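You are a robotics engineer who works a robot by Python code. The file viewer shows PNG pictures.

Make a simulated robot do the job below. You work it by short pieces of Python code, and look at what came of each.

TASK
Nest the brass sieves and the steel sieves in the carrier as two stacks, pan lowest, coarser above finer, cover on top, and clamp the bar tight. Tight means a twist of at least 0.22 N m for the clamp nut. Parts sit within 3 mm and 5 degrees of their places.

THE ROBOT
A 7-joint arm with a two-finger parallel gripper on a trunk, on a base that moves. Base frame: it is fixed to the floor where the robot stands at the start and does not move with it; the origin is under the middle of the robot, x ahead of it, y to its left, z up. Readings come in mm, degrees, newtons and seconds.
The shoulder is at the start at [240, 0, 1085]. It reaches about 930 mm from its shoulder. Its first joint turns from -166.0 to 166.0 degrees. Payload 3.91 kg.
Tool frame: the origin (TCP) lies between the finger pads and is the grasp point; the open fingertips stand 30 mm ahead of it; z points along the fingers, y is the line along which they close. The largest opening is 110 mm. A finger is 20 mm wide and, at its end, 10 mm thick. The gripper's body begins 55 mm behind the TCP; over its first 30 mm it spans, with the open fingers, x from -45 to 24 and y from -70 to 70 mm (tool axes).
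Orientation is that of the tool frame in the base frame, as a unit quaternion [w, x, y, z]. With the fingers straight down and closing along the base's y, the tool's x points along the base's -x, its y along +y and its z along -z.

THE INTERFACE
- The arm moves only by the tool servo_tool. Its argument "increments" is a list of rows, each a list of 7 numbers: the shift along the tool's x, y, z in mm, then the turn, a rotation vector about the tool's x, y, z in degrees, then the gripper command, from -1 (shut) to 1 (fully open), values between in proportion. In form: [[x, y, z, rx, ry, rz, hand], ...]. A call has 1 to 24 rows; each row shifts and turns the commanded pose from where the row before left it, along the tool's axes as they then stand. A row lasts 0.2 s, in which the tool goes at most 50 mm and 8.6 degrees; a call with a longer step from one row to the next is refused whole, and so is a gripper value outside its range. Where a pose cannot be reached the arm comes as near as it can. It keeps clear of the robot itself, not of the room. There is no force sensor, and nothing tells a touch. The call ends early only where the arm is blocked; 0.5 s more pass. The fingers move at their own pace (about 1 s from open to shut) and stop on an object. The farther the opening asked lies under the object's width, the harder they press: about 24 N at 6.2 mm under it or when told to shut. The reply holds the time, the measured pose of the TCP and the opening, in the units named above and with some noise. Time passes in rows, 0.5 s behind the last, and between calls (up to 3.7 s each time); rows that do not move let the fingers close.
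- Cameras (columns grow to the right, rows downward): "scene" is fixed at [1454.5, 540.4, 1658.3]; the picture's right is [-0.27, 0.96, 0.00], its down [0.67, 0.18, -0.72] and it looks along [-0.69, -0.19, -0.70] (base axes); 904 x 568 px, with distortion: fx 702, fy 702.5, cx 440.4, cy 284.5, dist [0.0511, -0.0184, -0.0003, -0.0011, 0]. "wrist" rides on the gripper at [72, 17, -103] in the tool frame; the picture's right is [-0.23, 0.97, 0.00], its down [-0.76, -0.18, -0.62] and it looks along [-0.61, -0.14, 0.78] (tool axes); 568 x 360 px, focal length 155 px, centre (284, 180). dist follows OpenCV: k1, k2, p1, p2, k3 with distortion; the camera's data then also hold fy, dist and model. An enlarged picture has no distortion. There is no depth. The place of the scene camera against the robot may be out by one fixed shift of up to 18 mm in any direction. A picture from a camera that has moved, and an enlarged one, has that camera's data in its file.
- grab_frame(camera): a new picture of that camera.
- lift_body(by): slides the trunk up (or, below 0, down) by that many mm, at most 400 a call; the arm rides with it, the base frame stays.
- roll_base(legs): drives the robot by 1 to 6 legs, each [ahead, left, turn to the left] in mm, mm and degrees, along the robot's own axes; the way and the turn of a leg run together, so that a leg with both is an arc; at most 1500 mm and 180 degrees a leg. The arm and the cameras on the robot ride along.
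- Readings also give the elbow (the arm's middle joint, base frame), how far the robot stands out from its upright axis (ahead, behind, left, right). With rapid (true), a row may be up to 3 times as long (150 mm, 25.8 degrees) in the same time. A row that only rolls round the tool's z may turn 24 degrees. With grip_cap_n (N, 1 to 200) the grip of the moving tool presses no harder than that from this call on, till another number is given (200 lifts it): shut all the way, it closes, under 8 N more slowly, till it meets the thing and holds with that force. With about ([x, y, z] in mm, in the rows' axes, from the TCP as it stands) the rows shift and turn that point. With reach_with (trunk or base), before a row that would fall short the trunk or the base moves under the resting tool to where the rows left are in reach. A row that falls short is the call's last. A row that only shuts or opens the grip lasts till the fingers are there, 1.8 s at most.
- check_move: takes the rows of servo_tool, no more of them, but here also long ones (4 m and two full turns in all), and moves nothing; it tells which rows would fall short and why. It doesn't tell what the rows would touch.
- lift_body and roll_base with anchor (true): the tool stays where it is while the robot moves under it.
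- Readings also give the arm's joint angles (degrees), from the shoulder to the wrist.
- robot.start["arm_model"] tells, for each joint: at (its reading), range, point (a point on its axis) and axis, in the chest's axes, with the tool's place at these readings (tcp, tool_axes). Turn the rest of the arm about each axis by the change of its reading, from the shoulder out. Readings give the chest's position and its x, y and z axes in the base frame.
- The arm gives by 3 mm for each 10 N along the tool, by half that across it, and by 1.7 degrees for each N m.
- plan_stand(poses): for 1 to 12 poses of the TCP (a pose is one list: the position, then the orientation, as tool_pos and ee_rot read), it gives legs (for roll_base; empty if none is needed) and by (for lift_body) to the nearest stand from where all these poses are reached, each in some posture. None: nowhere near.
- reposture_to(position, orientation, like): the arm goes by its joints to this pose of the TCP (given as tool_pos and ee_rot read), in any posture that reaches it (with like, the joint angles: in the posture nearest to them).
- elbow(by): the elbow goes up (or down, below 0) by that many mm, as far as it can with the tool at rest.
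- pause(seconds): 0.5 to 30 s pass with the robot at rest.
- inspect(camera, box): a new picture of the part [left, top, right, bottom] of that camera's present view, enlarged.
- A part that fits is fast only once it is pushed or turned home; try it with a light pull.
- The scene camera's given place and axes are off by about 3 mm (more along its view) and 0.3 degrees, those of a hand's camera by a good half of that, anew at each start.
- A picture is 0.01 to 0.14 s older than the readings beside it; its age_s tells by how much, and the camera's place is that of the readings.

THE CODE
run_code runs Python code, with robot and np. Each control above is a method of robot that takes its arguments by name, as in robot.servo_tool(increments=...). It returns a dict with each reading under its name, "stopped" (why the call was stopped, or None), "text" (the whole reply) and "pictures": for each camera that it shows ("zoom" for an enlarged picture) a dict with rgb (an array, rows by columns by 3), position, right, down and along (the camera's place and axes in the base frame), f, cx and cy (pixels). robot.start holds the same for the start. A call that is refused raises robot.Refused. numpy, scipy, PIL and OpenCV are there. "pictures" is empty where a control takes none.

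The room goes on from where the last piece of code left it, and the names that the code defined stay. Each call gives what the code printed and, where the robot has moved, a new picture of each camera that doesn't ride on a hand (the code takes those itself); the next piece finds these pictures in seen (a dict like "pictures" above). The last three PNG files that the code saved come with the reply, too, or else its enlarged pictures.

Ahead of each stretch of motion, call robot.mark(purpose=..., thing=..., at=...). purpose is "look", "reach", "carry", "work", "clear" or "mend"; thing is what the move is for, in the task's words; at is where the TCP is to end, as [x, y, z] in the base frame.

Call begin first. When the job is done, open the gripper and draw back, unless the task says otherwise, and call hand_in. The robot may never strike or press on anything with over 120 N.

Request:
begin()

```text
The code runs in /workdir/runs/start0.
t: 0.0
tool_pos: [553.4, -39.7, 1146.3]
ee_rot: [0.0, 0.0, 1.0, -0.001]
width: 110.2
joint angles: [-65.0, 115.9, 56.7, 121.4, 50.1, 101.2, 111.7]
elbow: [400.9, 271.7, 1259.4]
trunk travel left (down, up): [-600.0, 82.0]
robot x, y, heading: [-0.5, 1.0, 0.1]
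stands out: [601.0, 340.0, 340.0, 340.0]
chest position: [140.7, 0.3, 1086.4]
chest axes: [[1.0, 0.0, 0.0], [0.0, 1.0, 0.0], [0.0, 0.0, 1.0]]
at 0 s; pictures: scene
```

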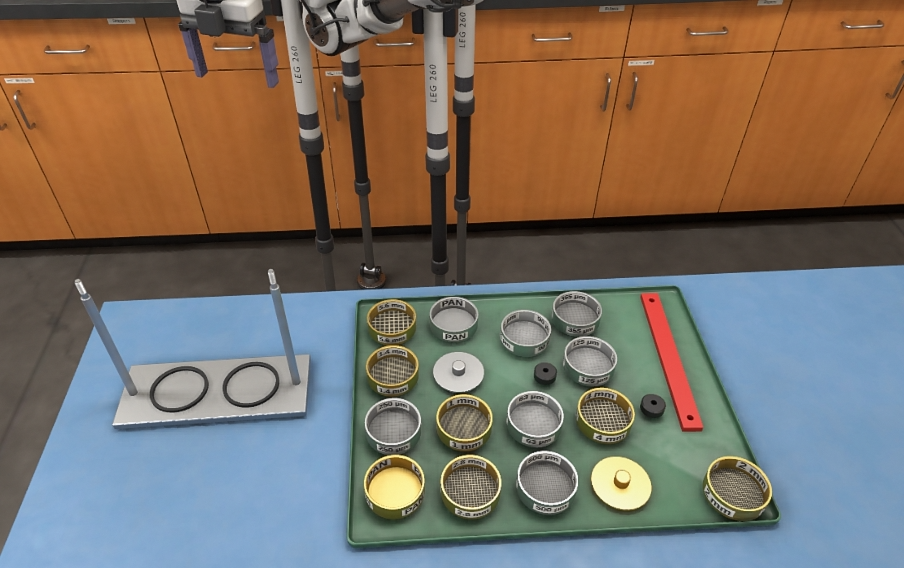

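```python
from PIL import Image
print(robot.start.keys())
for k,v in robot.start.items():
    if k!='pictures': print(k, v)
p=robot.start['pictures']['scene']
print({k:v for k,v in p.items() if k!='rgb'})
z1=robot.inspect(camera='scene',box=[355,285,505,405])
z2=robot.inspect(camera='scene',box=[490,280,640,400])
z3=robot.inspect(camera='scene',box=[355,385,505,525])
print({k:v for k,v in z1['pictures']['zoom'].items() if k!='rgb'}, z1['pictures']['zoom']['rgb'].shape)
print(z1['text'])
```

```text
dict_keys(['stopped', 'text', 't', 'tool_pos', 'ee_rot', 'width', 'joint angles', 'elbow', 'trunk travel left (down, up)', 'robot x, y, heading', 'stands out', 'chest position', 'chest axes', 'pictures', 'arm_model'])
stopped None
text t: 0.0
tool_pos: [553.4, -39.7, 1146.3]
ee_rot: [0.0, 0.0, 1.0, -0.001]
width: 110.2
joint angles: [-65.0, 115.9, 56.7, 121.4, 50.1, 101.2, 111.7]
elbow: [400.9, 271.7, 1259.4]
trunk travel left (down, up): [-600.0, 82.0]
robot x, y, heading: [-0.5, 1.0, 0.1]
stands out: [601.0, 340.0, 340.0, 340.0]
chest position: [140.7, 0.3, 1086.4]
chest axes: [[1.0, 0.0, 0.0], [0.0, 1.0, 0.0], [0.0, 0.0, 1.0]]
t 0.0
tool_pos [553.4, -39.7, 1146.3]
ee_rot [0.0, 0.0, 1.0, -0.001]
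width 110.2
joint angles [-65.0, 115.9, 56.7, 121.4, 50.1, 101.2, 111.7]
elbow [400.9, 271.7, 1259.4]
trunk travel left (down, up) [-600.0, 82.0]
robot x, y, heading [-0.5, 1.0, 0.1]
stands out [601.0, 340.0, 340.0, 340.0]
chest position [140.7, 0.3, 1086.4]
chest axes [[1.0, 0.0, 0.0], [0.0, 1.0, 0.0], [0.0, 0.0, 1.0]]
arm_model {'at': [-65.03, 115.87, 56.71, 121.39, 50.07, 101.23, 111.7], 'range': [[-164.0, 164.0], [-66.0, 124.0], [-147.0, 147.0], [2.0, 147.0], [-164.0, 164.0], [-115.0, 115.0], [-172.0, 172.0]], 'point': [[100.0, 0.0, 100.0], [100.0, 0.0, 0.0], [141.0, 88.1, 47.1], [259.9, 273.5, 174.5], [325.2, 182.6, 219.1], [414.0, -40.5, 266.7], [414.0, -40.5, 196.7]], 'axis': [[0.0, 0.0, -1.0], [0.9065, -0.4221, 0.0], [0.3798, 0.8157, 0.4364], [0.6516, 0.0989, -0.7521], [0.3627, -0.9114, 0.1943], [0.9291, 0.3697, 0.0001], [0.0, 0.0004, -1.0]], 'slides': [False, False, False, False, False, False, False], 'tcp': [414.0, -40.4, 61.7], 'tool_axes': [[-1.0, 0.0001, 0.0], [0.0001, 1.0, 0.0004], [0.0, 0.0004, -1.0]]}
{'position': array([1454.5,  540.4, 1658.3]), 'right': array([-0.2654,  0.9641,  0.    ]), 'down': array([ 0.6709,  0.1847, -0.7182]), 'along': array([-0.6924, -0.1906, -0.6959]), 'f': 702.0, 'cx': 440.4, 'cy': 284.5, 'fy': 702.5, 'dist': array([ 0.0511, -0.0184, -0.0003, -0.0011,  0.    ]), 'model': 'radial', 'age_s': 0.122}
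{'position': array([1454.5,  540.4, 1658.3]), 'right': array([-0.2654,  0.9641,  0.    ]), 'down': array([ 0.6709,  0.1847, -0.7182]), 'along': array([-0.6924, -0.1906, -0.6959]), 'f': 3345.7, 'cx': 501.2, 'cy': -2.4, 'age_s': 0.122} (571, 904, 3)
4.77 times; it has an f, cx and cy of its own
at 0 s; pictures: 002_zoom.png, 003_zoom.png, 004_zoom.png
```

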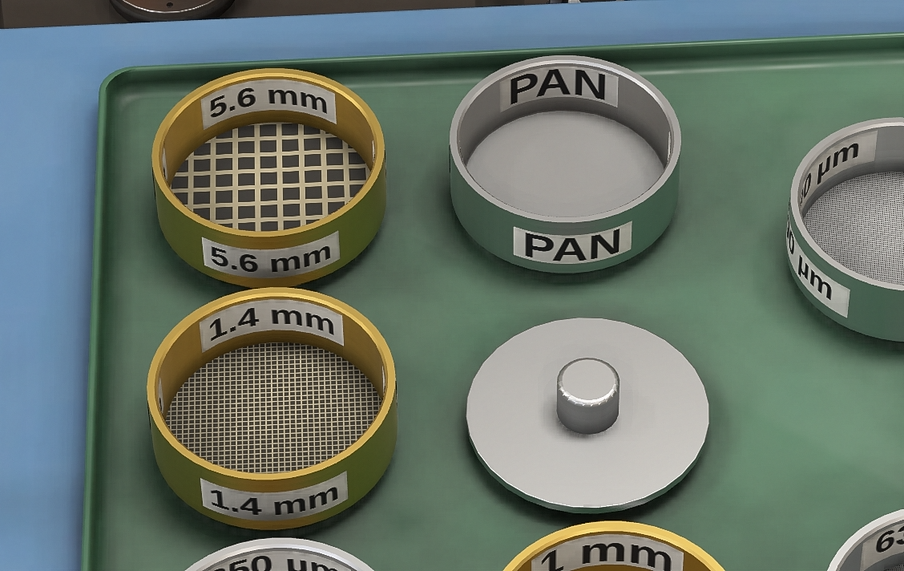

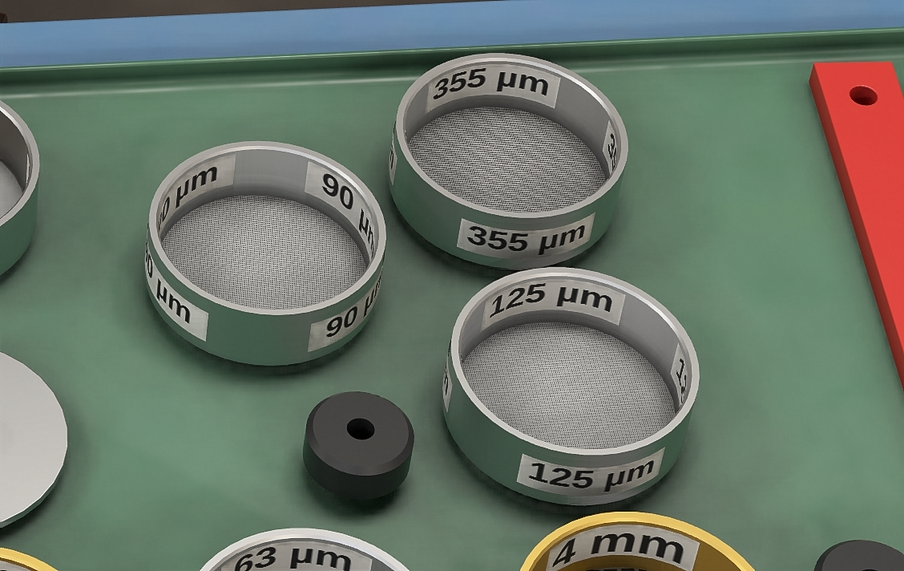

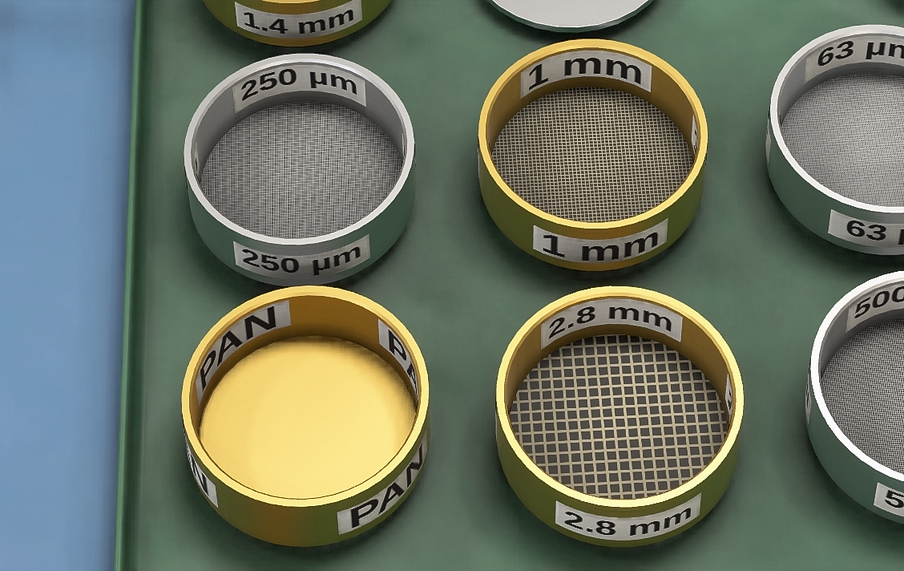

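```python
z4=robot.inspect(camera='scene',box=[495,380,685,525])
z5=robot.inspect(camera='scene',box=[620,400,790,535])
z6=robot.inspect(camera='scene',box=[60,255,330,440])
```

```text
at 0 s; pictures: 005_zoom.png, 006_zoom.png, 007_zoom.png
```

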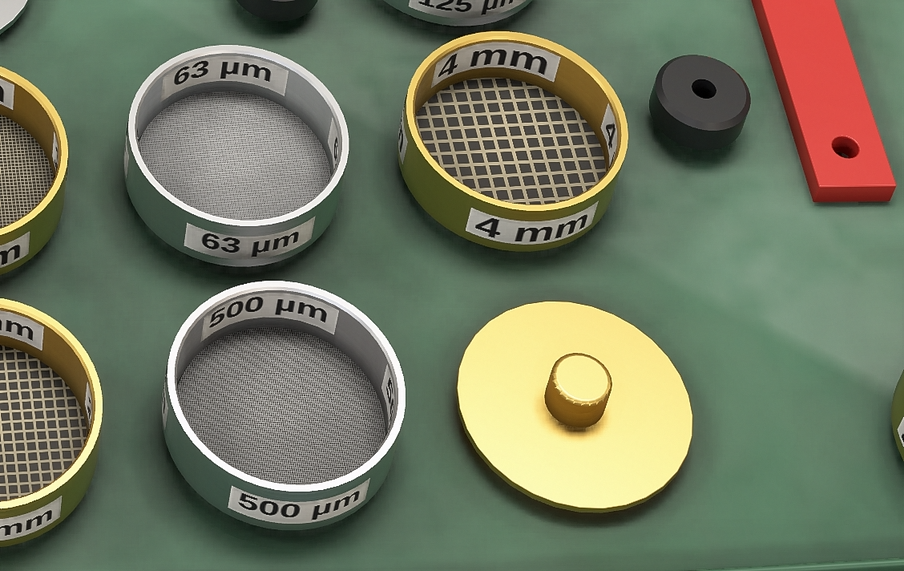

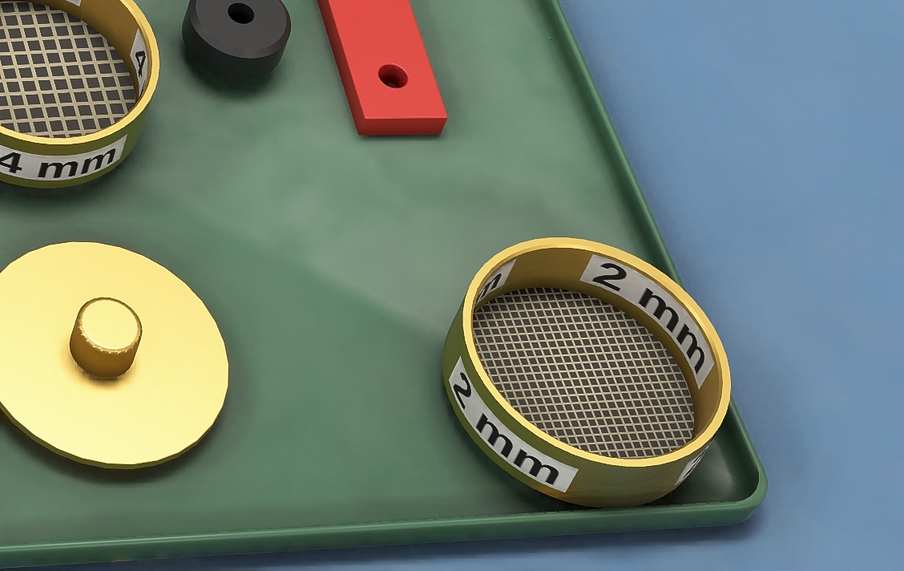

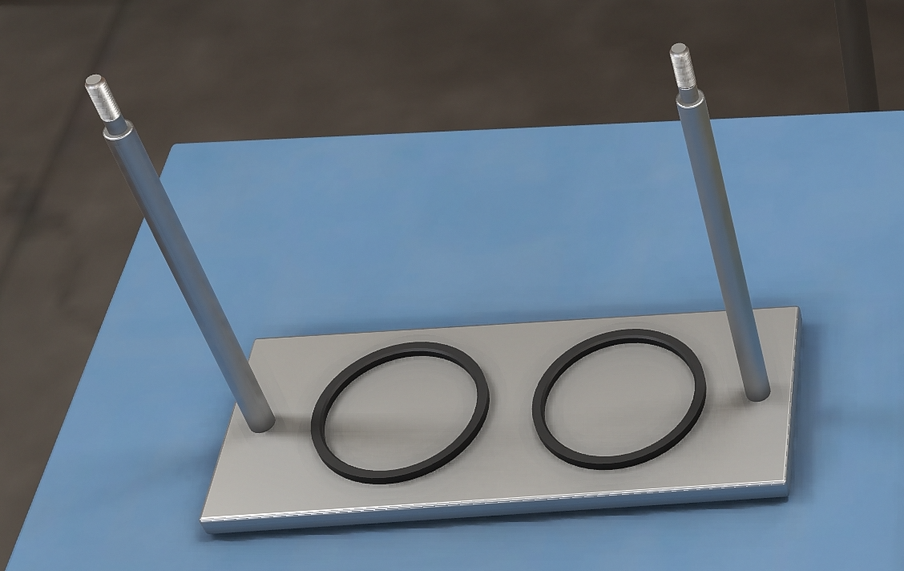

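```python
w=robot.grab_frame(camera='wrist')
pw=w['pictures']['wrist']
print({k:v for k,v in pw.items() if k!='rgb'})
Image.fromarray(pw['rgb']).resize((1136,720),Image.LANCZOS).save('w0.png')
a=robot.inspect(camera='scene',box=[50,265,140,325]); Image.fromarray(a['pictures']['zoom']['rgb']).save('a.png')
b=robot.inspect(camera='scene',box=[230,260,320,320]); Image.fromarray(b['pictures']['zoom']['rgb']).save('b.png')
```

```text
{'position': array([ 482.1,  -23.5, 1250.2]), 'right': array([2.271e-01, 9.739e-01, 6.000e-04]), 'down': array([ 0.7616, -0.178 ,  0.6232]), 'along': array([ 0.607, -0.141, -0.782]), 'f': 155.1, 'cx': 284.0, 'cy': 180.0, 'age_s': 0.128}
at 0 s; pictures: w0.png, a.png, b.png
```

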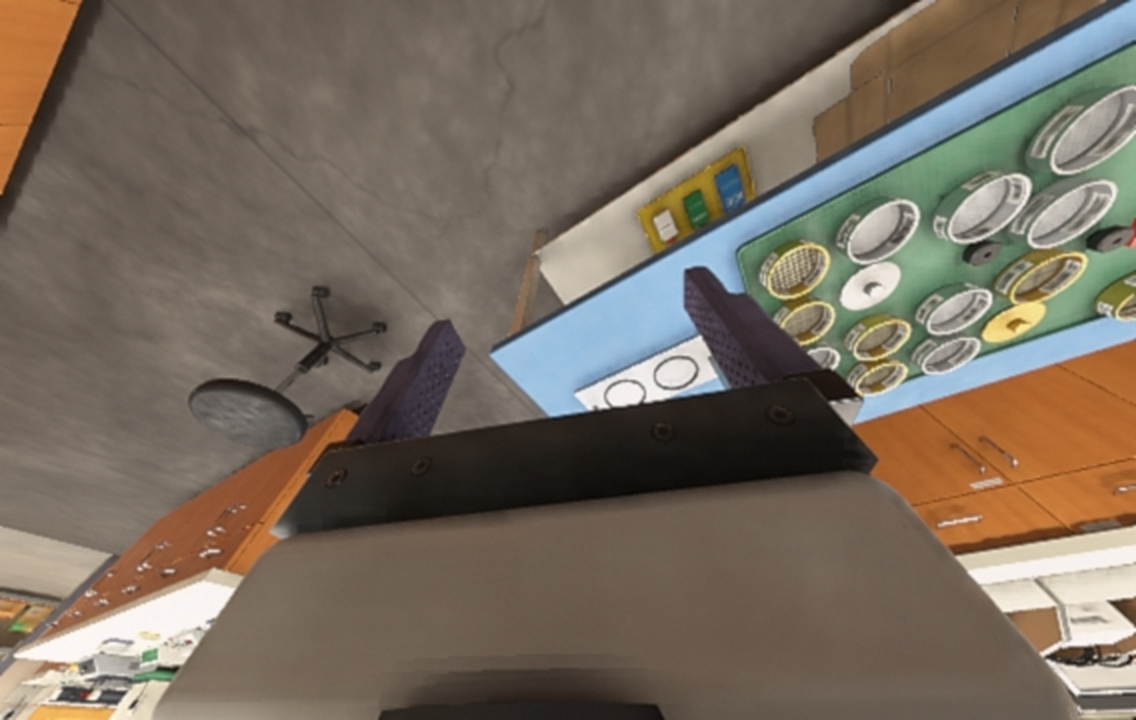

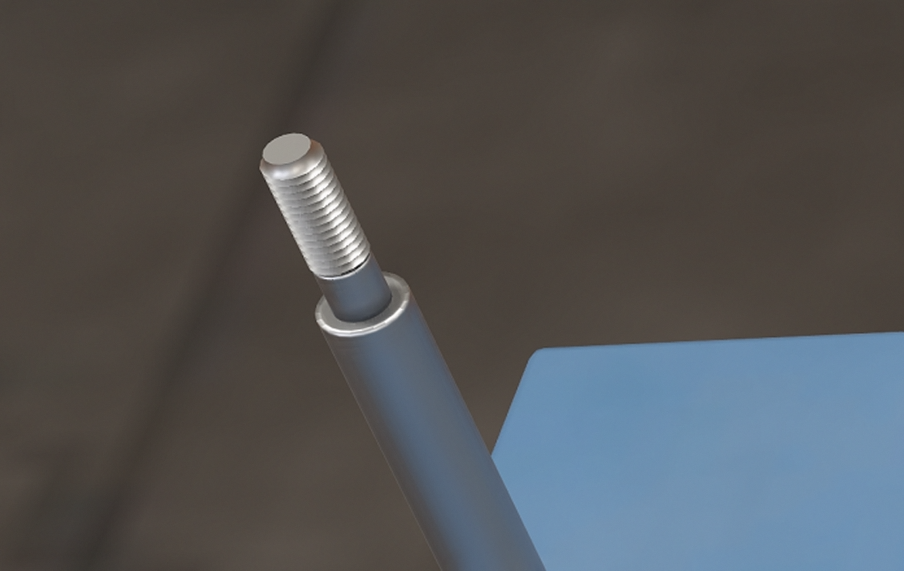

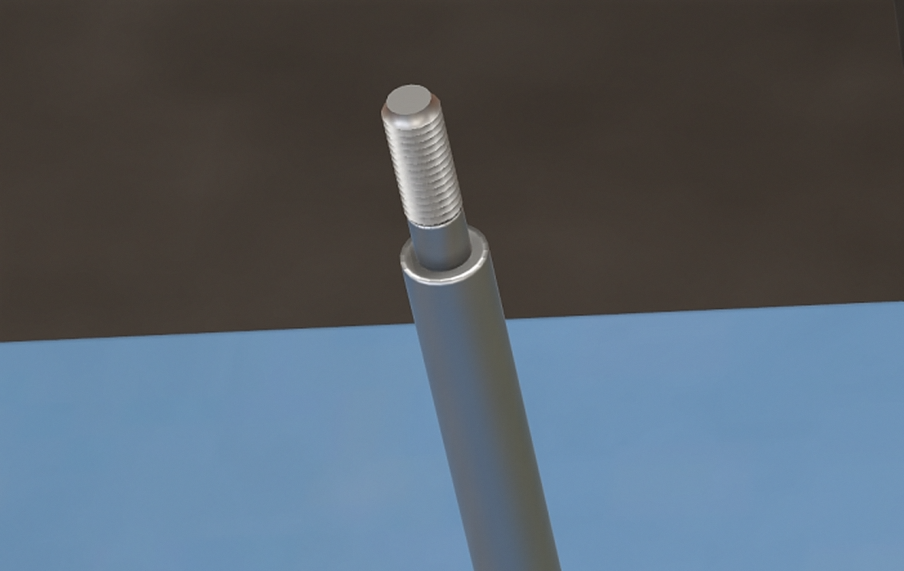

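```python
import cv2, pickle
from scipy.spatial.transform import Rotation as Rot
from scipy.optimize import least_squares
from scipy import ndimage as ndi
np.set_printoptions(precision=2,suppress=True,linewidth=160)
def camR(p):
    R=np.array([p['right'],p['down'],p['along']],float)
    U,S,Vt=np.linalg.svd(R); return U@Vt
def proj(p,X):
    X=np.atleast_2d(X); c=(X-np.array(p['position']))@camR(p).T
    x=c[:,0]/c[:,2]; y=c[:,1]/c[:,2]
    if 'dist' in p and p['dist'] is not None:
        k1,k2,p1,p2,k3=p['dist']; r2=x*x+y*y; g=1+k1*r2+k2*r2**2+k3*r2**3
        x,y=x*g+2*p1*x*y+p2*(r2+2*x*x), y*g+p1*(r2+2*y*y)+2*p2*x*y
    return np.stack([p['f']*x+p['cx'],p.get('fy',p['f'])*y+p['cy']],1)
def ray(p,uv):
    uv=np.atleast_2d(np.array(uv,float))
    if 'dist' in p and p['dist'] is not None:
        K=np.array([[p['f'],0,p['cx']],[0,p.get('fy',p['f']),p['cy']],[0,0,1]])
        xy=cv2.undistortPoints(uv.reshape(-1,1,2),K,np.array(p['dist'])).reshape(-1,2)
    else: xy=(uv-[p['cx'],p['cy']])/p['f']
    d=np.c_[xy,np.ones(len(xy))]@camR(p)
    return d/np.linalg.norm(d,axis=1,keepdims=True)
def onz(p,uv,z):
    d=ray(p,uv); o=np.array(p['position']); return o+d*((z-o[2])/d[:,2])[:,None]
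def tri(obs):
    A=np.zeros((3,3));b=np.zeros(3)
    for p,uv in obs:
        d=ray(p,uv)[0]; M=np.eye(3)-np.outer(d,d); A+=M;b+=M@np.array(p['position'])
    X=np.linalg.solve(A,b)
    return X,[float(np.linalg.norm(np.cross(ray(p,uv)[0],X-p['position']))) for p,uv in obs]
def zoom(cam,box,save=None):
    r=robot.inspect(camera=cam,box=[int(round(v)) for v in box]); p=r['pictures']['zoom']
    if save: Image.fromarray(p['rgb']).save(save)
    return p
S0=robot.start['pictures']['scene']
wz1=zoom('wrist',[365,85,475,165],'a.png')
wz2=zoom('wrist',[458,35,568,175],'b.png')
wz3=zoom('wrist',[275,150,375,215],'c.png')
for q in (wz1,wz2,wz3): print({k:v for k,v in q.items() if k!='rgb'},q['rgb'].shape)
```

```text
{'position': array([ 482.1,  -23.5, 1250.2]), 'right': array([0.23, 0.97, 0.  ]), 'down': array([ 0.76, -0.18,  0.62]), 'along': array([ 0.61, -0.14, -0.78]), 'f': 698.0, 'cx': -328.0, 'cy': 427.5, 'age_s': 0.128} (360, 568, 3)
{'position': array([ 482.1,  -23.5, 1250.2]), 'right': array([0.23, 0.97, 0.  ]), 'down': array([ 0.76, -0.18,  0.62]), 'along': array([ 0.61, -0.14, -0.78]), 'f': 398.8, 'cx': -162.3, 'cy': 372.9, 'age_s': 0.128} (360, 568, 3)
{'position': array([ 482.1,  -23.5, 1250.2]), 'right': array([0.23, 0.97, 0.  ]), 'down': array([ 0.76, -0.18,  0.62]), 'along': array([ 0.61, -0.14, -0.78]), 'f': 859.0, 'cx': 56.9, 'cy': 166.2, 'age_s': 0.128} (360, 568, 3)
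at 0 s; pictures: a.png, b.png, c.png
```

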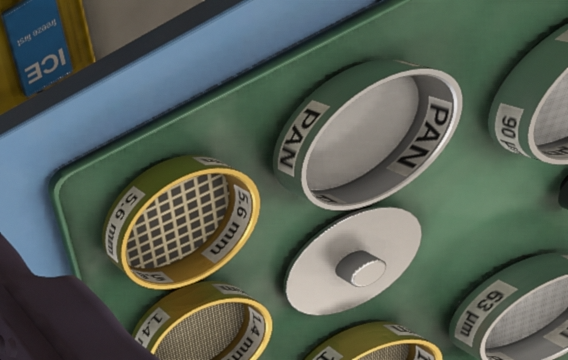

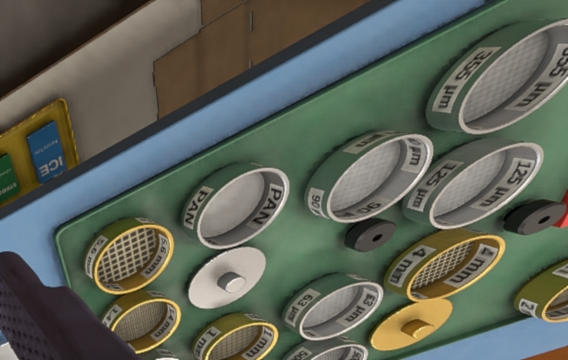

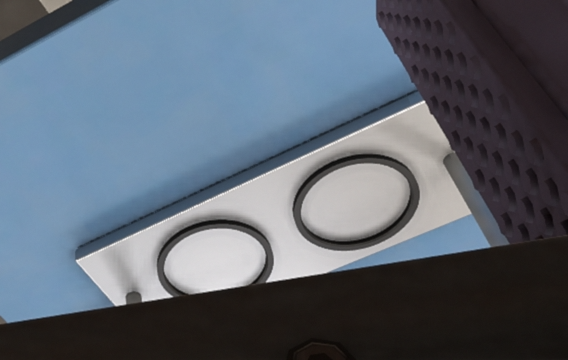

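```python
Z1=z1['pictures']['zoom'];Z2=z2['pictures']['zoom'];Z3=z3['pictures']['zoom'];Z4=z4['pictures']['zoom'];Z5=z5['pictures']['zoom'];Z6=z6['pictures']['zoom']
print('knob',tri([(Z1,(588,379)),(wz1,(370,272))]))
print('5.6',tri([(Z1,(269,152)),(wz1,(191,228))]))
print('pan',tri([(Z1,(565,139)),(wz1,(382,139))]))
print('nut',tri([(Z2,(360,429)),(wz2,(378,238))]))
print('nut2',tri([(Z4,(703,89)),(wz2,(545,218))]))
print('ringR',tri([(Z6,(619,398)),(wz3,(357,203))]))
print('corner',tri([(Z6,(255,339)),(wz3,(76,258))]))
g=zoom('scene',[165,0,315,100],'a.png')
T=np.array([553.4,-39.7,1146.3])
print(proj(g,[T+[0,55,-30],T+[0,-55,-30],T+[10,55,-30],T+[10,65,-30]]))
```

```text
knob (array([788.78, 383.41, 824.12]), [2.7938465177363, 2.7938465177362426])
5.6 (array([725.54, 255.99, 830.11]), [2.0995661860231594, 2.099566186023099])
pan (array([692.99, 351.71, 830.03]), [1.796248073086123, 1.7962480730861732])
nut (array([764.09, 513.04, 823.29]), [2.8259610253412646, 2.8259610253413885])
nut2 (array([780.46, 673.59, 821.97]), [2.7671752394531395, 2.767175239453129])
ringR (array([897.03,  89.34, 812.94]), [2.2835974315688703, 2.2835974315688383])
corner (array([ 908.18, -106.62,  808.76]), [2.441631859489613, 2.441631859489677])
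[[611.72 473.95]
 [248.46 422.24]
 [595.73 491.45]
 [629.62 496.31]]
at 0 s; pictures: a.png
```

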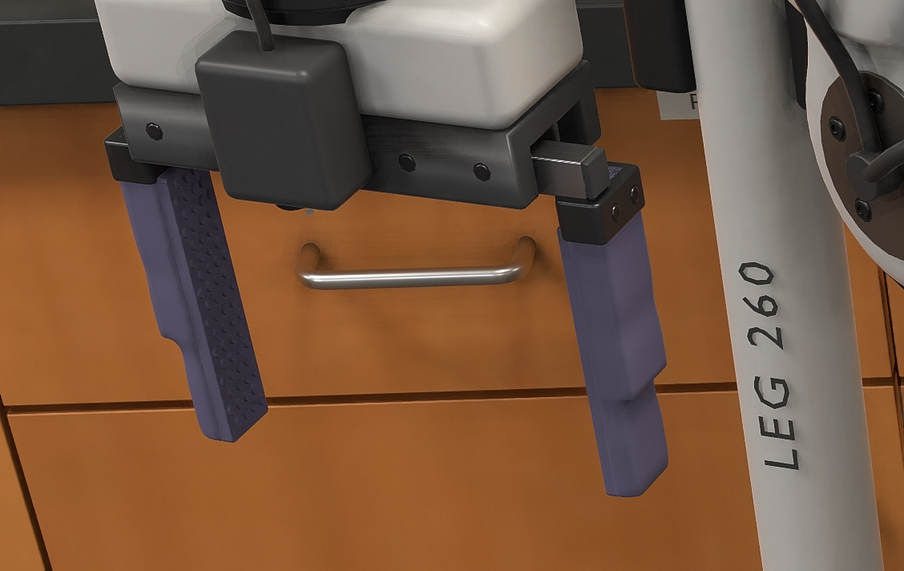

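```python
print('table edge',onz(S0,[(104,302),(350,290),(903,265),(0,555)],795))
print('tray',onz(S0,[(358,300),(678,287),(779,520),(349,545)],805))
print('plate',onz(Z6,[(255,339),(799,307),(786,483),(201,518)],809))
print('post foot',onz(Z6,[(261,422),(757,393)],809))
print('rings',onz(Z6,[(400,411),(619,398)],813))
def ortho(p,z,x0,x1,y0,y1,s=1.0):
    xs=np.arange(x0,x1,1/s); ys=np.arange(y0,y1,1/s)
    Y,X=np.meshgrid(ys,xs); P=np.stack([X.ravel(),Y.ravel(),np.full(X.size,z)],1)
    uv=proj(p,P).reshape(X.shape+(2,)).astype(np.float32)
    return cv2.remap(p['rgb'],uv[...,0],uv[...,1],cv2.INTER_LINEAR)
o=ortho(S0,830,550,1100,-150,900,1.0)
Image.fromarray(o).save('a.png')
t=zoom('scene',[290,0,590,300],'b.png')
```

```text
table edge [[ 788.91 -236.92  795.  ]
 [ 650.84  155.    795.  ]
 [ 327.73 1088.78  795.  ]
 [1207.03  -95.61  795.  ]]
tray [[ 679.38  181.22  805.  ]
 [ 502.23  705.25  805.  ]
 [ 908.85  841.64  805.  ]
 [1089.13  320.86  805.  ]]
plate [[ 908.32 -103.55  809.  ]
 [ 816.34  151.63  809.  ]
 [ 918.81  188.47  809.  ]
 [1009.65  -66.92  809.  ]]
post foot [[953.16 -71.38 809.  ]
 [872.93 153.43 809.  ]]
rings [[931.78  -7.24 813.  ]
 [896.37  91.61 813.  ]]
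at 0 s; pictures: a.png, b.png
```

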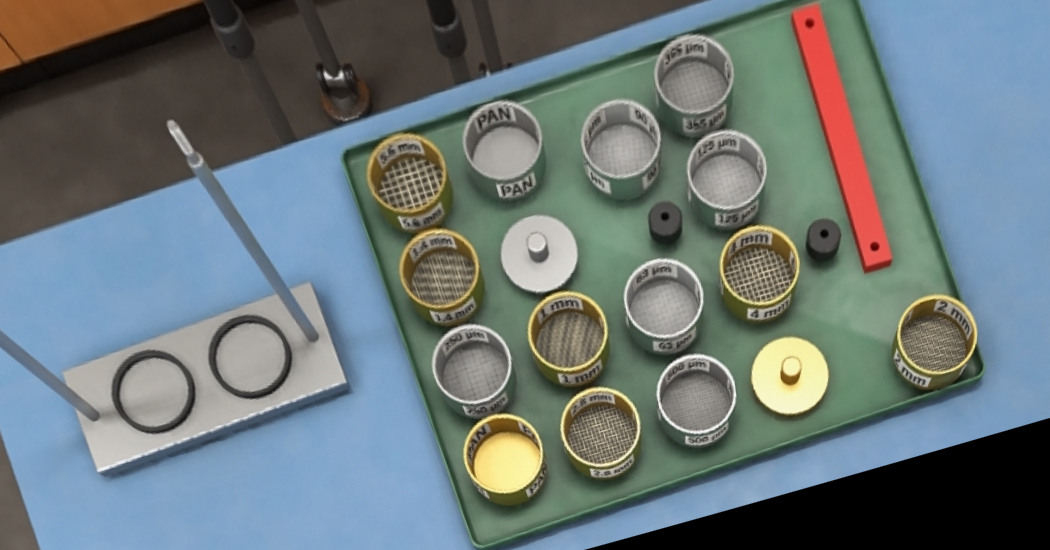

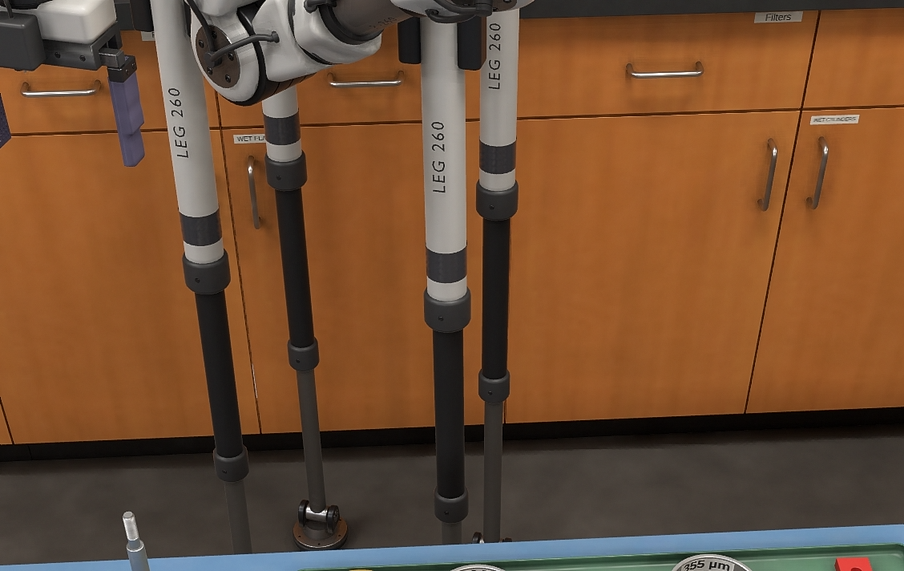

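```python
parts0={'b5.6':(391,317),'sPAN':(453,314),'s90':(525,327),'s355':(577,309),'s125':(590,355),'b1.4':(392,366),
's250':(392,421),'b1':(464,417),'s63':(535,414),'b4':(606,410),'bPAN':(394,482),'b2.8':(471,482),'s500':(548,477),'b2':(739,484),
'sC':(458,371),'bC':(621,483),'n1':(545,370),'n2':(653,403)}
ZS={}
for k,(u,v) in parts0.items():
    ZS[k]=zoom('scene',[u-75,v-45,u+75,v+49])
    print(k,onz(S0,(u,v),830)[0],ZS[k]['f'])
def crop(p,box,s=2,save='a.png'):
    im=Image.fromarray(p['rgb']).crop(box); im=im.resize((im.width*s,im.height*s),Image.BICUBIC); im.save(save)
crop(ZS['b2'],(200,60,700,540),2,'a.png')
crop(ZS['s355'],(250,100,650,500),2,'b.png')
crop(ZS['sC'],(250,100,650,500),2,'c.png')
```

```text
b5.6 [724.31 256.52 830.  ] 4238.6
sPAN [691.26 351.54 830.  ] 4234.1
s90 [688.36 469.48 830.  ] 4238.6
s355 [626.51 544.07 830.  ] 4252.4
s125 [719.11 575.95 830.  ] 4252.4
b1.4 [820.47 289.94 830.  ] 4238.6
s250 [914.87 321.13 830.  ] 4240.9
b1 [881.45 417.39 830.  ] 4236.3
s63 [849.57 513.45 830.  ] 4243.2
b4 [815.58 609.75 830.  ] 4259.4
bPAN [1004.7   353.62  830.  ] 4247.8
b2.8 [978.02 450.91 830.  ] 4243.2
s500 [943.8  546.94 830.  ] 4250.2
b2 [886.46 787.03 830.  ] 4278.4
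sC [803.36 388.62 830.  ] 4231.7
bC [926.75 639.99 830.  ] 4266.4
n1 [766.64 514.31 830.  ] 4243.2
n2 [785.11 673.35 830.  ] 4271.0
at 0 s; pictures: a.png, b.png, c.png
```

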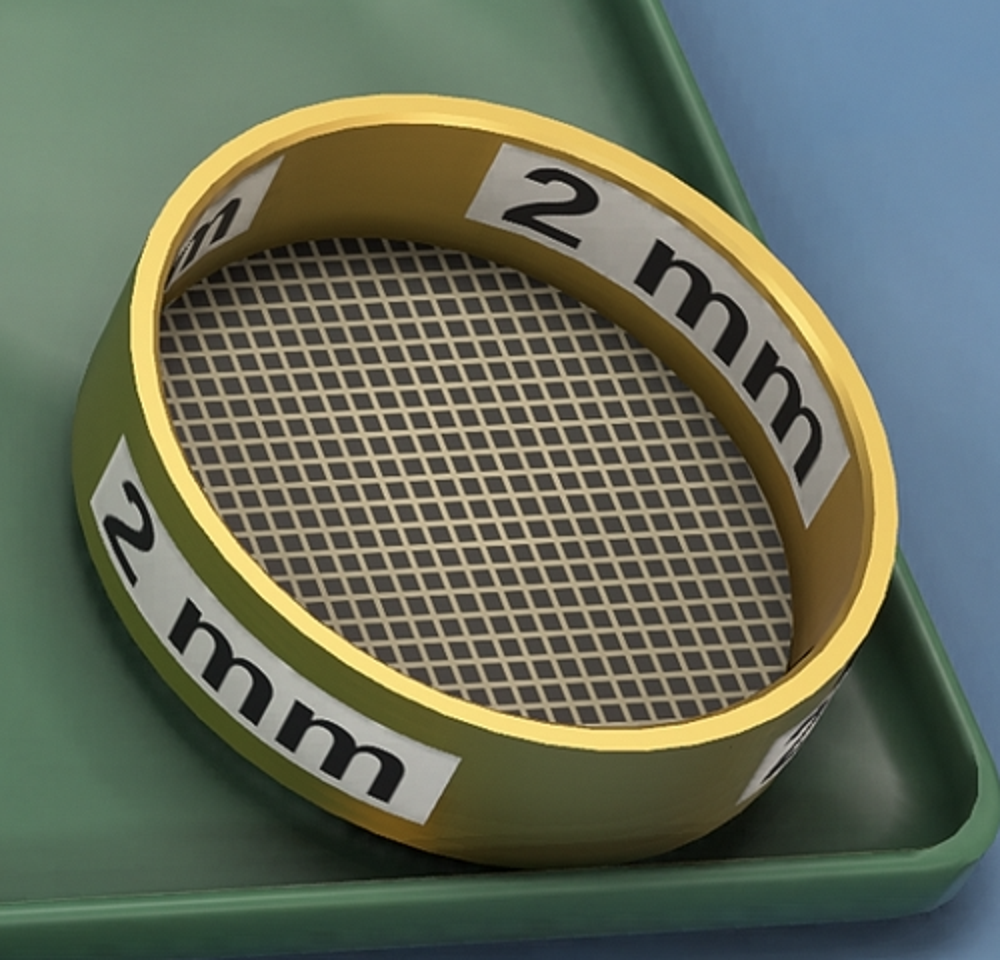

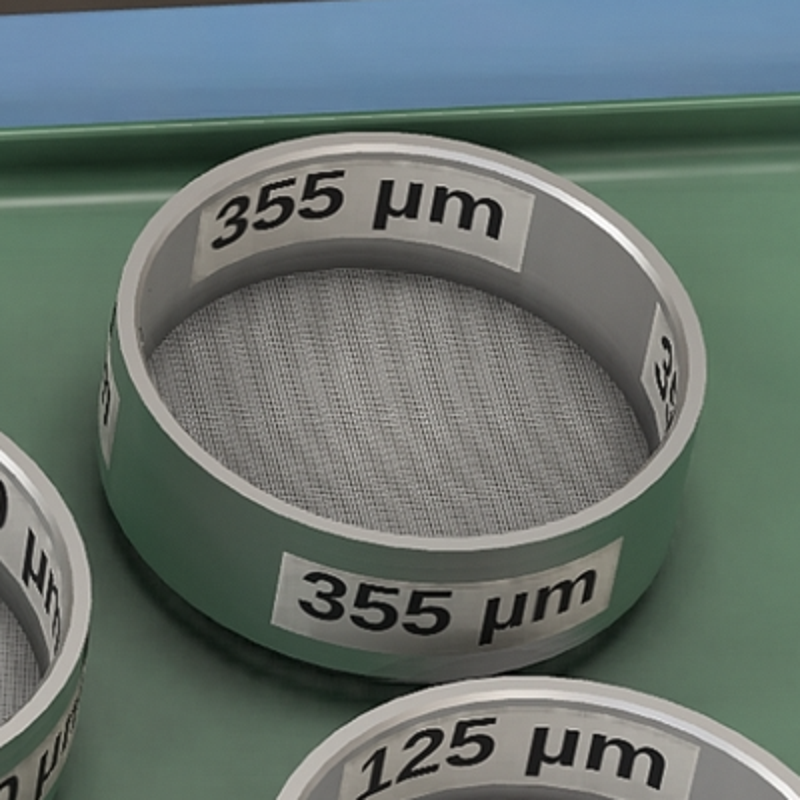

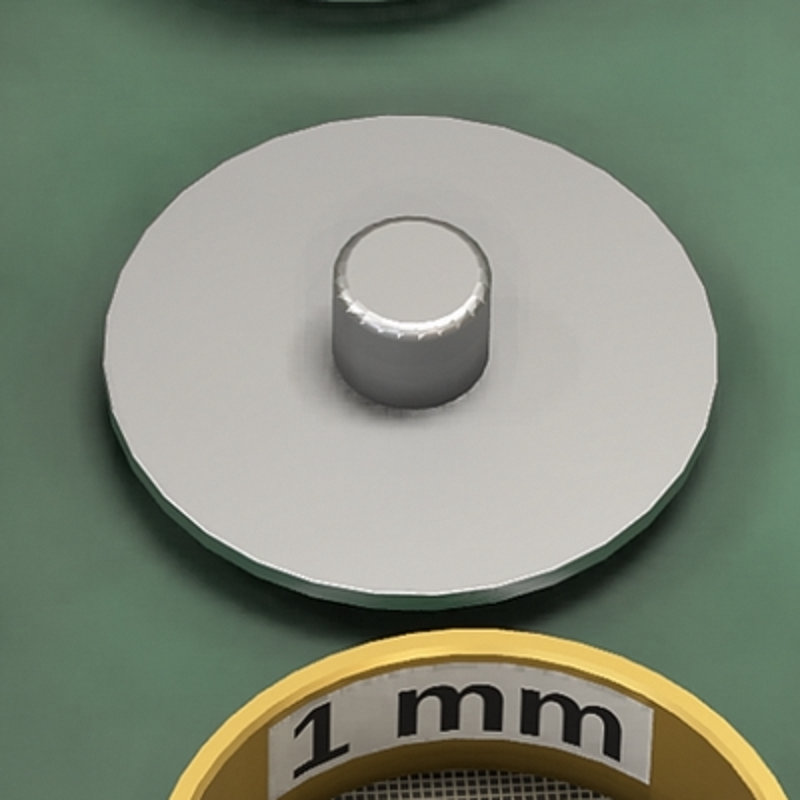

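```python
def circ(c,r,th,n=(0,0,1)):
    n=np.array(n,float);n/=np.linalg.norm(n)
    a=np.array([1.,0,0]);a-=n*(a@n);a/=np.linalg.norm(a);b=np.cross(n,a)
    return np.array(c)+r*(np.cos(th)[:,None]*a+np.sin(th)[:,None]*b)
def edges(p,c,r,n=(0,0,1),win=6,th=None,sig=0.8,sign=0,thr=3.0,near=0.0):
    if th is None: th=np.linspace(0,2*np.pi,180,endpoint=False)
    uv=proj(p,circ(c,r,th,n)); t=proj(p,circ(c,r,th+1e-3,n))-uv; t/=np.linalg.norm(t,axis=1,keepdims=True)
    nn=np.stack([t[:,1],-t[:,0]],1); out=proj(p,circ(c,r+0.5,th,n))-uv; nn*=np.sign((nn*out).sum(1))[:,None]
    s=np.arange(-win,win+.01,.25); P=uv[:,None,:]+nn[:,None,:]*s[None,:,None]
    im=p['rgb'].astype(np.float32); im=cv2.GaussianBlur(im,(0,0),sig); H,W=im.shape[:2]
    prof=np.stack([ndi.map_coordinates(im[...,k],[P[...,1],P[...,0]],order=1,mode='nearest') for k in range(3)],-1)
    g=np.gradient(prof,0.25,axis=1); m=np.linalg.norm(g,axis=2)
    if sign: m=m*(np.sign(g.sum(2))==sign)
    mm=m*np.exp(-near*(s/win)**2)[None]
    i=mm.argmax(1); ok=(i>1)&(i<len(s)-2)&(m[np.arange(len(i)),i]>thr)
    ok&=(P[...,0].min(1)>1)&(P[...,0].max(1)<W-2)&(P[...,1].min(1)>1)&(P[...,1].max(1)<H-2)
    pts=[]
    for j in np.where(ok)[0]:
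        lo=max(i[j]-4,0);hi=min(i[j]+5,len(s)); w=np.maximum(m[j,lo:hi]-0.6*m[j,i[j]],0); ss=(w*s[lo:hi]).sum()/max(w.sum(),1e-9)
        pts.append(uv[j]+nn[j]*ss)
    return np.array(pts).reshape(-1,2)
def cres(p,pts,c,r,n=(0,0,1)):
    # residual in px of points against the projected circle
    n=np.array(n,float);n/=np.linalg.norm(n); d=ray(p,pts);o=np.array(p['position'])
    X=o+d*(((np.array(c)-o)@n)/(d@n))[:,None]
    a=np.array([1.,0,0]);a-=n*(a@n);a/=np.linalg.norm(a);b=np.cross(n,a)
    th=np.arctan2((X-c)@b,(X-c)@a)
    uv=proj(p,circ(c,r,th,n)); t=proj(p,circ(c,r,th+1e-3,n))-uv; t/=np.linalg.norm(t,axis=1,keepdims=True)
    return (pts-uv)[:,0]*t[:,1]-(pts-uv)[:,1]*t[:,0]
def fitc(p,c,r,wins=(10,5,3),free='xyr',sign=0,th=None,n=(0,0,1),near=0.5):
    c=np.array(c,float); n=np.array(n,float)
    for w in wins:
        pts=edges(p,c,r,n,w,th=th,sign=sign,near=near)
        def un(q):
            cc=c.copy();rr=r;nn=n.copy();i=0
            for ch in free:
                if ch in'xyz': cc['xyz'.index(ch)]+=q[i];i+=1
                elif ch=='r': rr=r+q[i];i+=1
                elif ch=='n': nn=nn+[q[i]/50,q[i+1]/50,0];i+=2
            return cc,rr,nn/np.linalg.norm(nn)
        s=least_squares(lambda q:cres(p,pts,*un(q)),np.zeros(len(free)+('n' in free)),loss='cauchy',f_scale=max(0.4,w/6))
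        c,r,n=un(s.x)
    e=cres(p,pts,c,r,n); inl=np.abs(e)<1.0
    return dict(c=c,r=r,n=n,pts=pts[inl],rms=float(np.sqrt((e[inl]**2).mean())),N=int(inl.sum()))
def draw(p,circles,save='a.png',s=1,pts=None,box=None):
    im=cv2.resize(p['rgb'],None,fx=s,fy=s,interpolation=cv2.INTER_CUBIC).copy()
    th=np.linspace(0,2*np.pi,90)
    for cc in circles:
        uv=(proj(p,circ(cc[0],cc[1],th,cc[2] if len(cc)>2 else (0,0,1)))+.5)*s-.5
        for q in uv: cv2.circle(im,(int(round(q[0])),int(round(q[1]))),1,(255,0,0),-1)
    if pts is not None:
        for q in (np.array(pts)+.5)*s-.5: cv2.circle(im,(int(round(q[0])),int(round(q[1]))),2,(0,255,255),-1)
    if box: im=im[box[1]*s:box[3]*s,box[0]*s:box[2]*s]
    Image.fromarray(im).save(save)
FS={}
sv=[k for k in parts0 if k not in('sC','bC','n1','n2')]
for k in sv:
    c=onz(S0,parts0[k],830)[0]
    f=fitc(ZS[k],c,39.5,wins=(14,8,4,3),sign=-1); FS[k]=f
    f2=fitc(ZS[k],f['c'],f['r'],wins=(3,),sign=-1,free='xyrn')
    print(k,f['c'],round(f['r'],2),f['N'],round(f['rms'],2),f2['n']*57.3,round(f2['rms'],2),f2['N'])
draw(ZS['b2'],[(FS['b2']['c'],FS['b2']['r'])],'a.png')
draw(ZS['s355'],[(FS['s355']['c'],FS['s355']['r']),(FS['s355']['c']-[0,0,27],FS['s355']['r'])],'b.png')
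```

```text
b5.6 [723.05 256.84 830.  ] 39.37 180 0.27 [-0.19 -0.27 57.3 ] 0.12 180
sPAN [690.18 352.65 830.  ] 39.41 180 0.23 [-0.14 -0.24 57.3 ] 0.11 180
s90 [688.75 471.04 830.  ] 39.43 180 0.27 [-0.21 -0.26 57.3 ] 0.11 180
s355 [624.2  544.24 830.  ] 39.44 180 0.22 [-0.12 -0.22 57.3 ] 0.11 180
s125 [719.71 576.98 830.  ] 39.47 180 0.22 [-0.11 -0.22 57.3 ] 0.12 180
b1.4 [818.5  289.36 830.  ] 39.4 180 0.25 [-0.21 -0.24 57.3 ] 0.12 180
s250 [914.14 321.89 830.  ] 39.44 180 0.21 [-0.09 -0.21 57.3 ] 0.13 180
b1 [881.18 417.77 830.  ] 39.46 180 0.22 [-0.14 -0.22 57.3 ] 0.13 180
s63 [848.2  513.75 830.  ] 39.48 180 0.24 [-0.18 -0.25 57.3 ] 0.12 180
b4 [815.29 609.76 830.  ] 39.51 180 0.21 [-0.12 -0.2  57.3 ] 0.12 180
bPAN [1003.45  353.31  830.  ] 39.47 180 0.2 [-0.1  -0.22 57.3 ] 0.13 180
b2.8 [976.85 450.47 830.  ] 39.49 180 0.21 [-0.13 -0.22 57.3 ] 0.13 180
s500 [943.89 546.49 830.  ] 39.51 180 0.26 [-0.18 -0.26 57.3 ] 0.16 180
b2 [884.46 787.26 830.  ] 39.58 180 0.25 [-0.14 -0.22 57.3 ] 0.13 180
at 0 s; pictures: a.png, b.png
```

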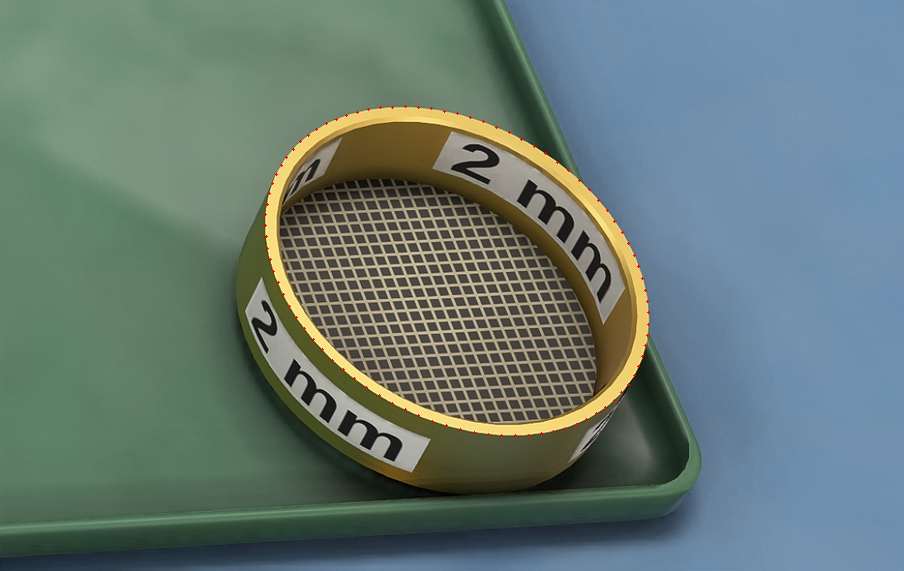

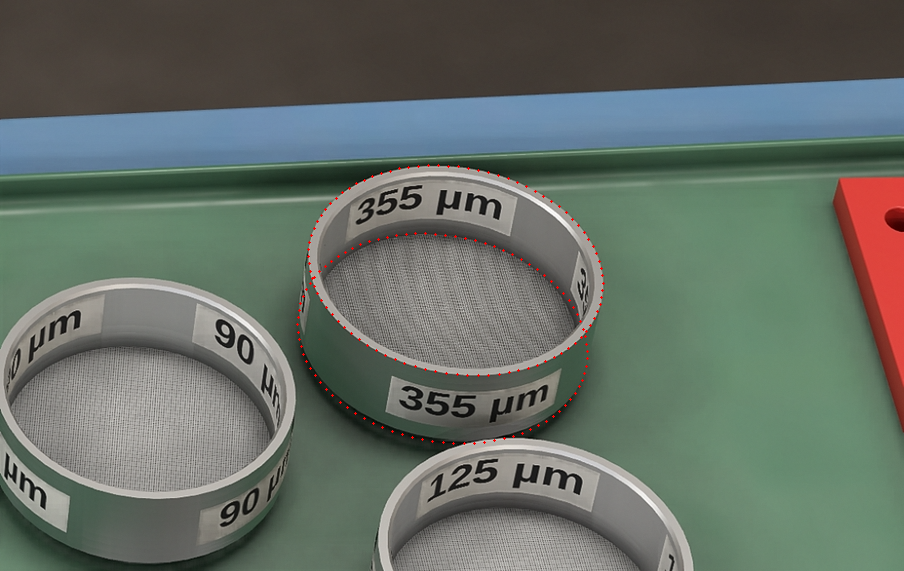

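```python
W0=pw
def zoom_at(cam,full,c,r,margin=1.25,save=None,dz=0):
    uv=np.vstack([proj(full,circ(c,r,np.linspace(0,6.28,24))),proj(full,circ(np.array(c)+[0,0,dz],r,np.linspace(0,6.28,24)))])
    m=(uv.min(0)+uv.max(0))/2; h=(uv.max(0)-uv.min(0))/2*margin+2
    H,W=full['rgb'].shape[:2]; h=np.maximum(h,[W/12,H/12])
    b=[max(m[0]-h[0],0),max(m[1]-h[1],0),min(m[0]+h[0],W),min(m[1]+h[1],H)]
    return zoom(cam,b,save)
FW={};ZW={}
for k in ['b5.6','sPAN','s90','s125','s355','s63','b4','b1','s500','b1.4']:
    p=zoom_at('wrist',W0,FS[k]['c'],39.5); ZW[k]=p
    f=fitc(p,FS[k]['c'],39.45,wins=(20,12,6,3),sign=-1,free='xy')
    f=fitc(p,f['c'],39.45,wins=(4,3),sign=-1,free='xyr'); FW[k]=f
    print(k,f['c'],f['c']-FS[k]['c'],round(f['r'],2),f['N'],round(f['rms'],2))
draw(ZW['sPAN'],[(FW['sPAN']['c'],FW['sPAN']['r']),(FS['sPAN']['c'],39.4)],'a.png',2)
draw(ZW['s90'],[(FW['s90']['c'],FW['s90']['r'])],'b.png',2)
```

```text
b5.6 [728.83 253.21 830.  ] [ 5.78 -3.64  0.  ] 39.62 180 0.11
sPAN [696.08 349.12 830.  ] [ 5.9  -3.53  0.  ] 39.57 180 0.13
s90 [695.22 467.58 830.  ] [ 6.48 -3.45  0.  ] 39.55 180 0.14
s125 [726.57 573.29 830.  ] [ 6.86 -3.69  0.  ] 39.5 180 0.12
s355 [630.69 540.79 830.  ] [ 6.5  -3.45  0.  ] 39.52 128 0.11
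s63 [855.07 509.98 830.  ] [ 6.87 -3.77  0.  ] 39.58 180 0.11
b4 [822.35 605.78 830.  ] [ 7.06 -3.98  0.  ] 39.51 169 0.15
b1 [887.9  414.27 830.  ] [ 6.72 -3.5   0.  ] 39.63 180 0.11
s500 [950.87 542.52 830.  ] [ 6.99 -3.97  0.  ] 39.58 180 0.13
b1.4 [824.78 285.78 830.  ] [ 6.28 -3.58  0.  ] 39.66 131 0.09
at 0 s; pictures: a.png, b.png
```

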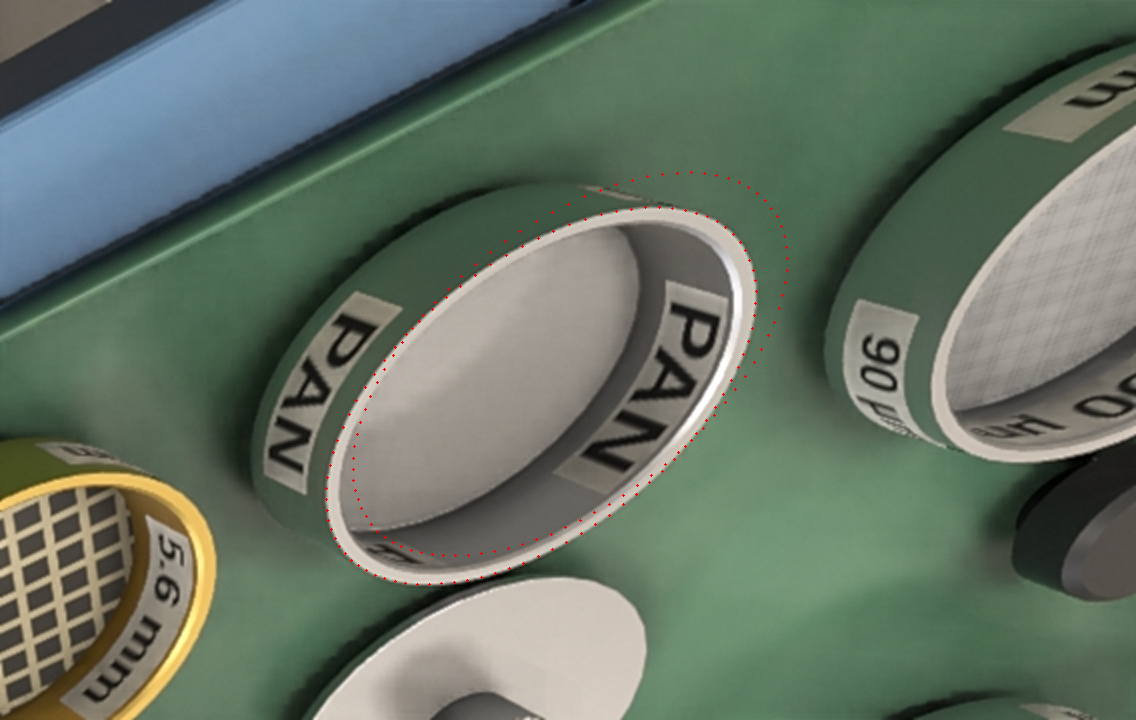

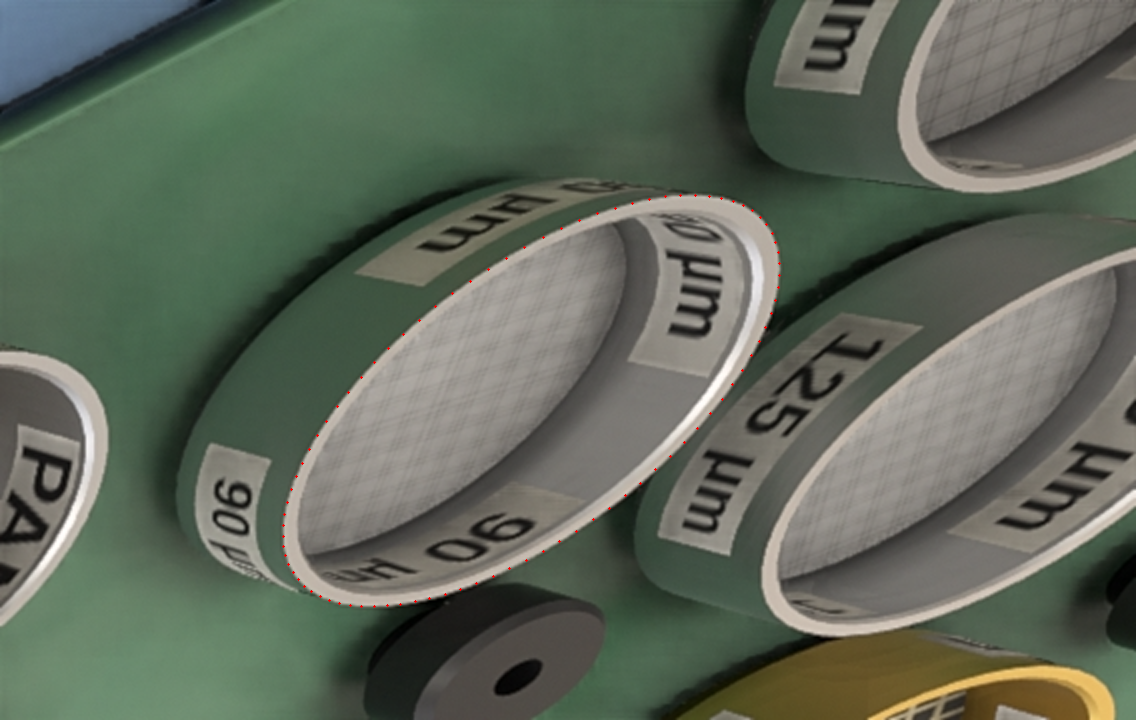

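```python
al=np.radians(19.3); U=np.array([np.cos(al),np.sin(al),0]); V=np.array([-np.sin(al),np.cos(al),0])
uvz=lambda P:np.stack([np.atleast_2d(P)@U,np.atleast_2d(P)@V,np.atleast_2d(P)[:,2]],1)
A=a['pictures']['zoom'];B=b['pictures']['zoom']
def vert(p,uv,xy):
    d=ray(p,uv)[0];o=np.array(p['position']); t=((np.array(xy)-o[:2])@d[:2])/(d[:2]@d[:2]); return o+t*d
print('top L',vert(A,(287,149),(953.16,-71.38)),'sh',vert(A,(363,304),(953.16,-71.38)))
print('top R',vert(B,(408,99),(872.93,153.43)),'sh',vert(B,(445,255),(872.93,153.43)))
print(uvz(onz(S0,[(104,302),(350,290),(903,265)],795)))
print(uvz(onz(wz2,[(0,218),(200,108),(390,4)],795)))
for k in sv: print(k,uvz(FS[k]['c'])[0])
ZR=[zoom('scene',[178-75,389-47,178+75,389+47]),zoom('scene',[251-75,385-47,251+75,385+47])]
Image.fromarray(ZR[0]['rgb']).save('a.png')
ZB=[zoom('scene',[651-75,302-47,651+75,302+47],'b.png'),zoom('scene',[690-75,417-47,690+75,417+47],'c.png')]
qd=[0,0,1,0]
print(robot.plan_stand(poses=[[887,785,850]+qd,[955,-72,1085]+qd,[1006,351,850]+qd,[627,542,850]+qd])['text'])
```

```text
top L [ 952.86  -71.14 1039.09] sh [ 952.88  -71.15 1009.96]
top R [ 872.85  153.56 1040.61] sh [ 872.76  153.69 1011.06]
[[ 666.27 -484.35  795.  ]
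 [ 665.5   -68.82  795.  ]
 [ 669.17  919.27  795.  ]]
[[ 664.28 -104.7   795.  ]
 [ 666.21   89.54  795.  ]
 [ 668.    228.68  795.  ]]
b5.6 [767.3    3.43 830.  ]
sPAN [767.95 104.72 830.  ]
s90 [805.72 216.92 830.  ]
s355 [769.   307.35 830.  ]
s125 [869.97 306.68 830.  ]
b1.4 [868.14   2.57 830.  ]
s250 [969.15   1.66 830.  ]
b1 [969.74 103.05 830.  ]
s63 [970.33 204.54 830.  ]
b4 [971.   306.02 830.  ]
bPAN [1063.83    1.8   830.  ]
b2.8 [1070.84  102.29  830.  ]
s500 [1071.46  203.81  830.  ]
b2 [1094.95  450.69  830.  ]
legs: [[225.0, 300.0, 0.0]]
by: 0.0
at 0 s; pictures: scene, a.png, b.png, c.png
```

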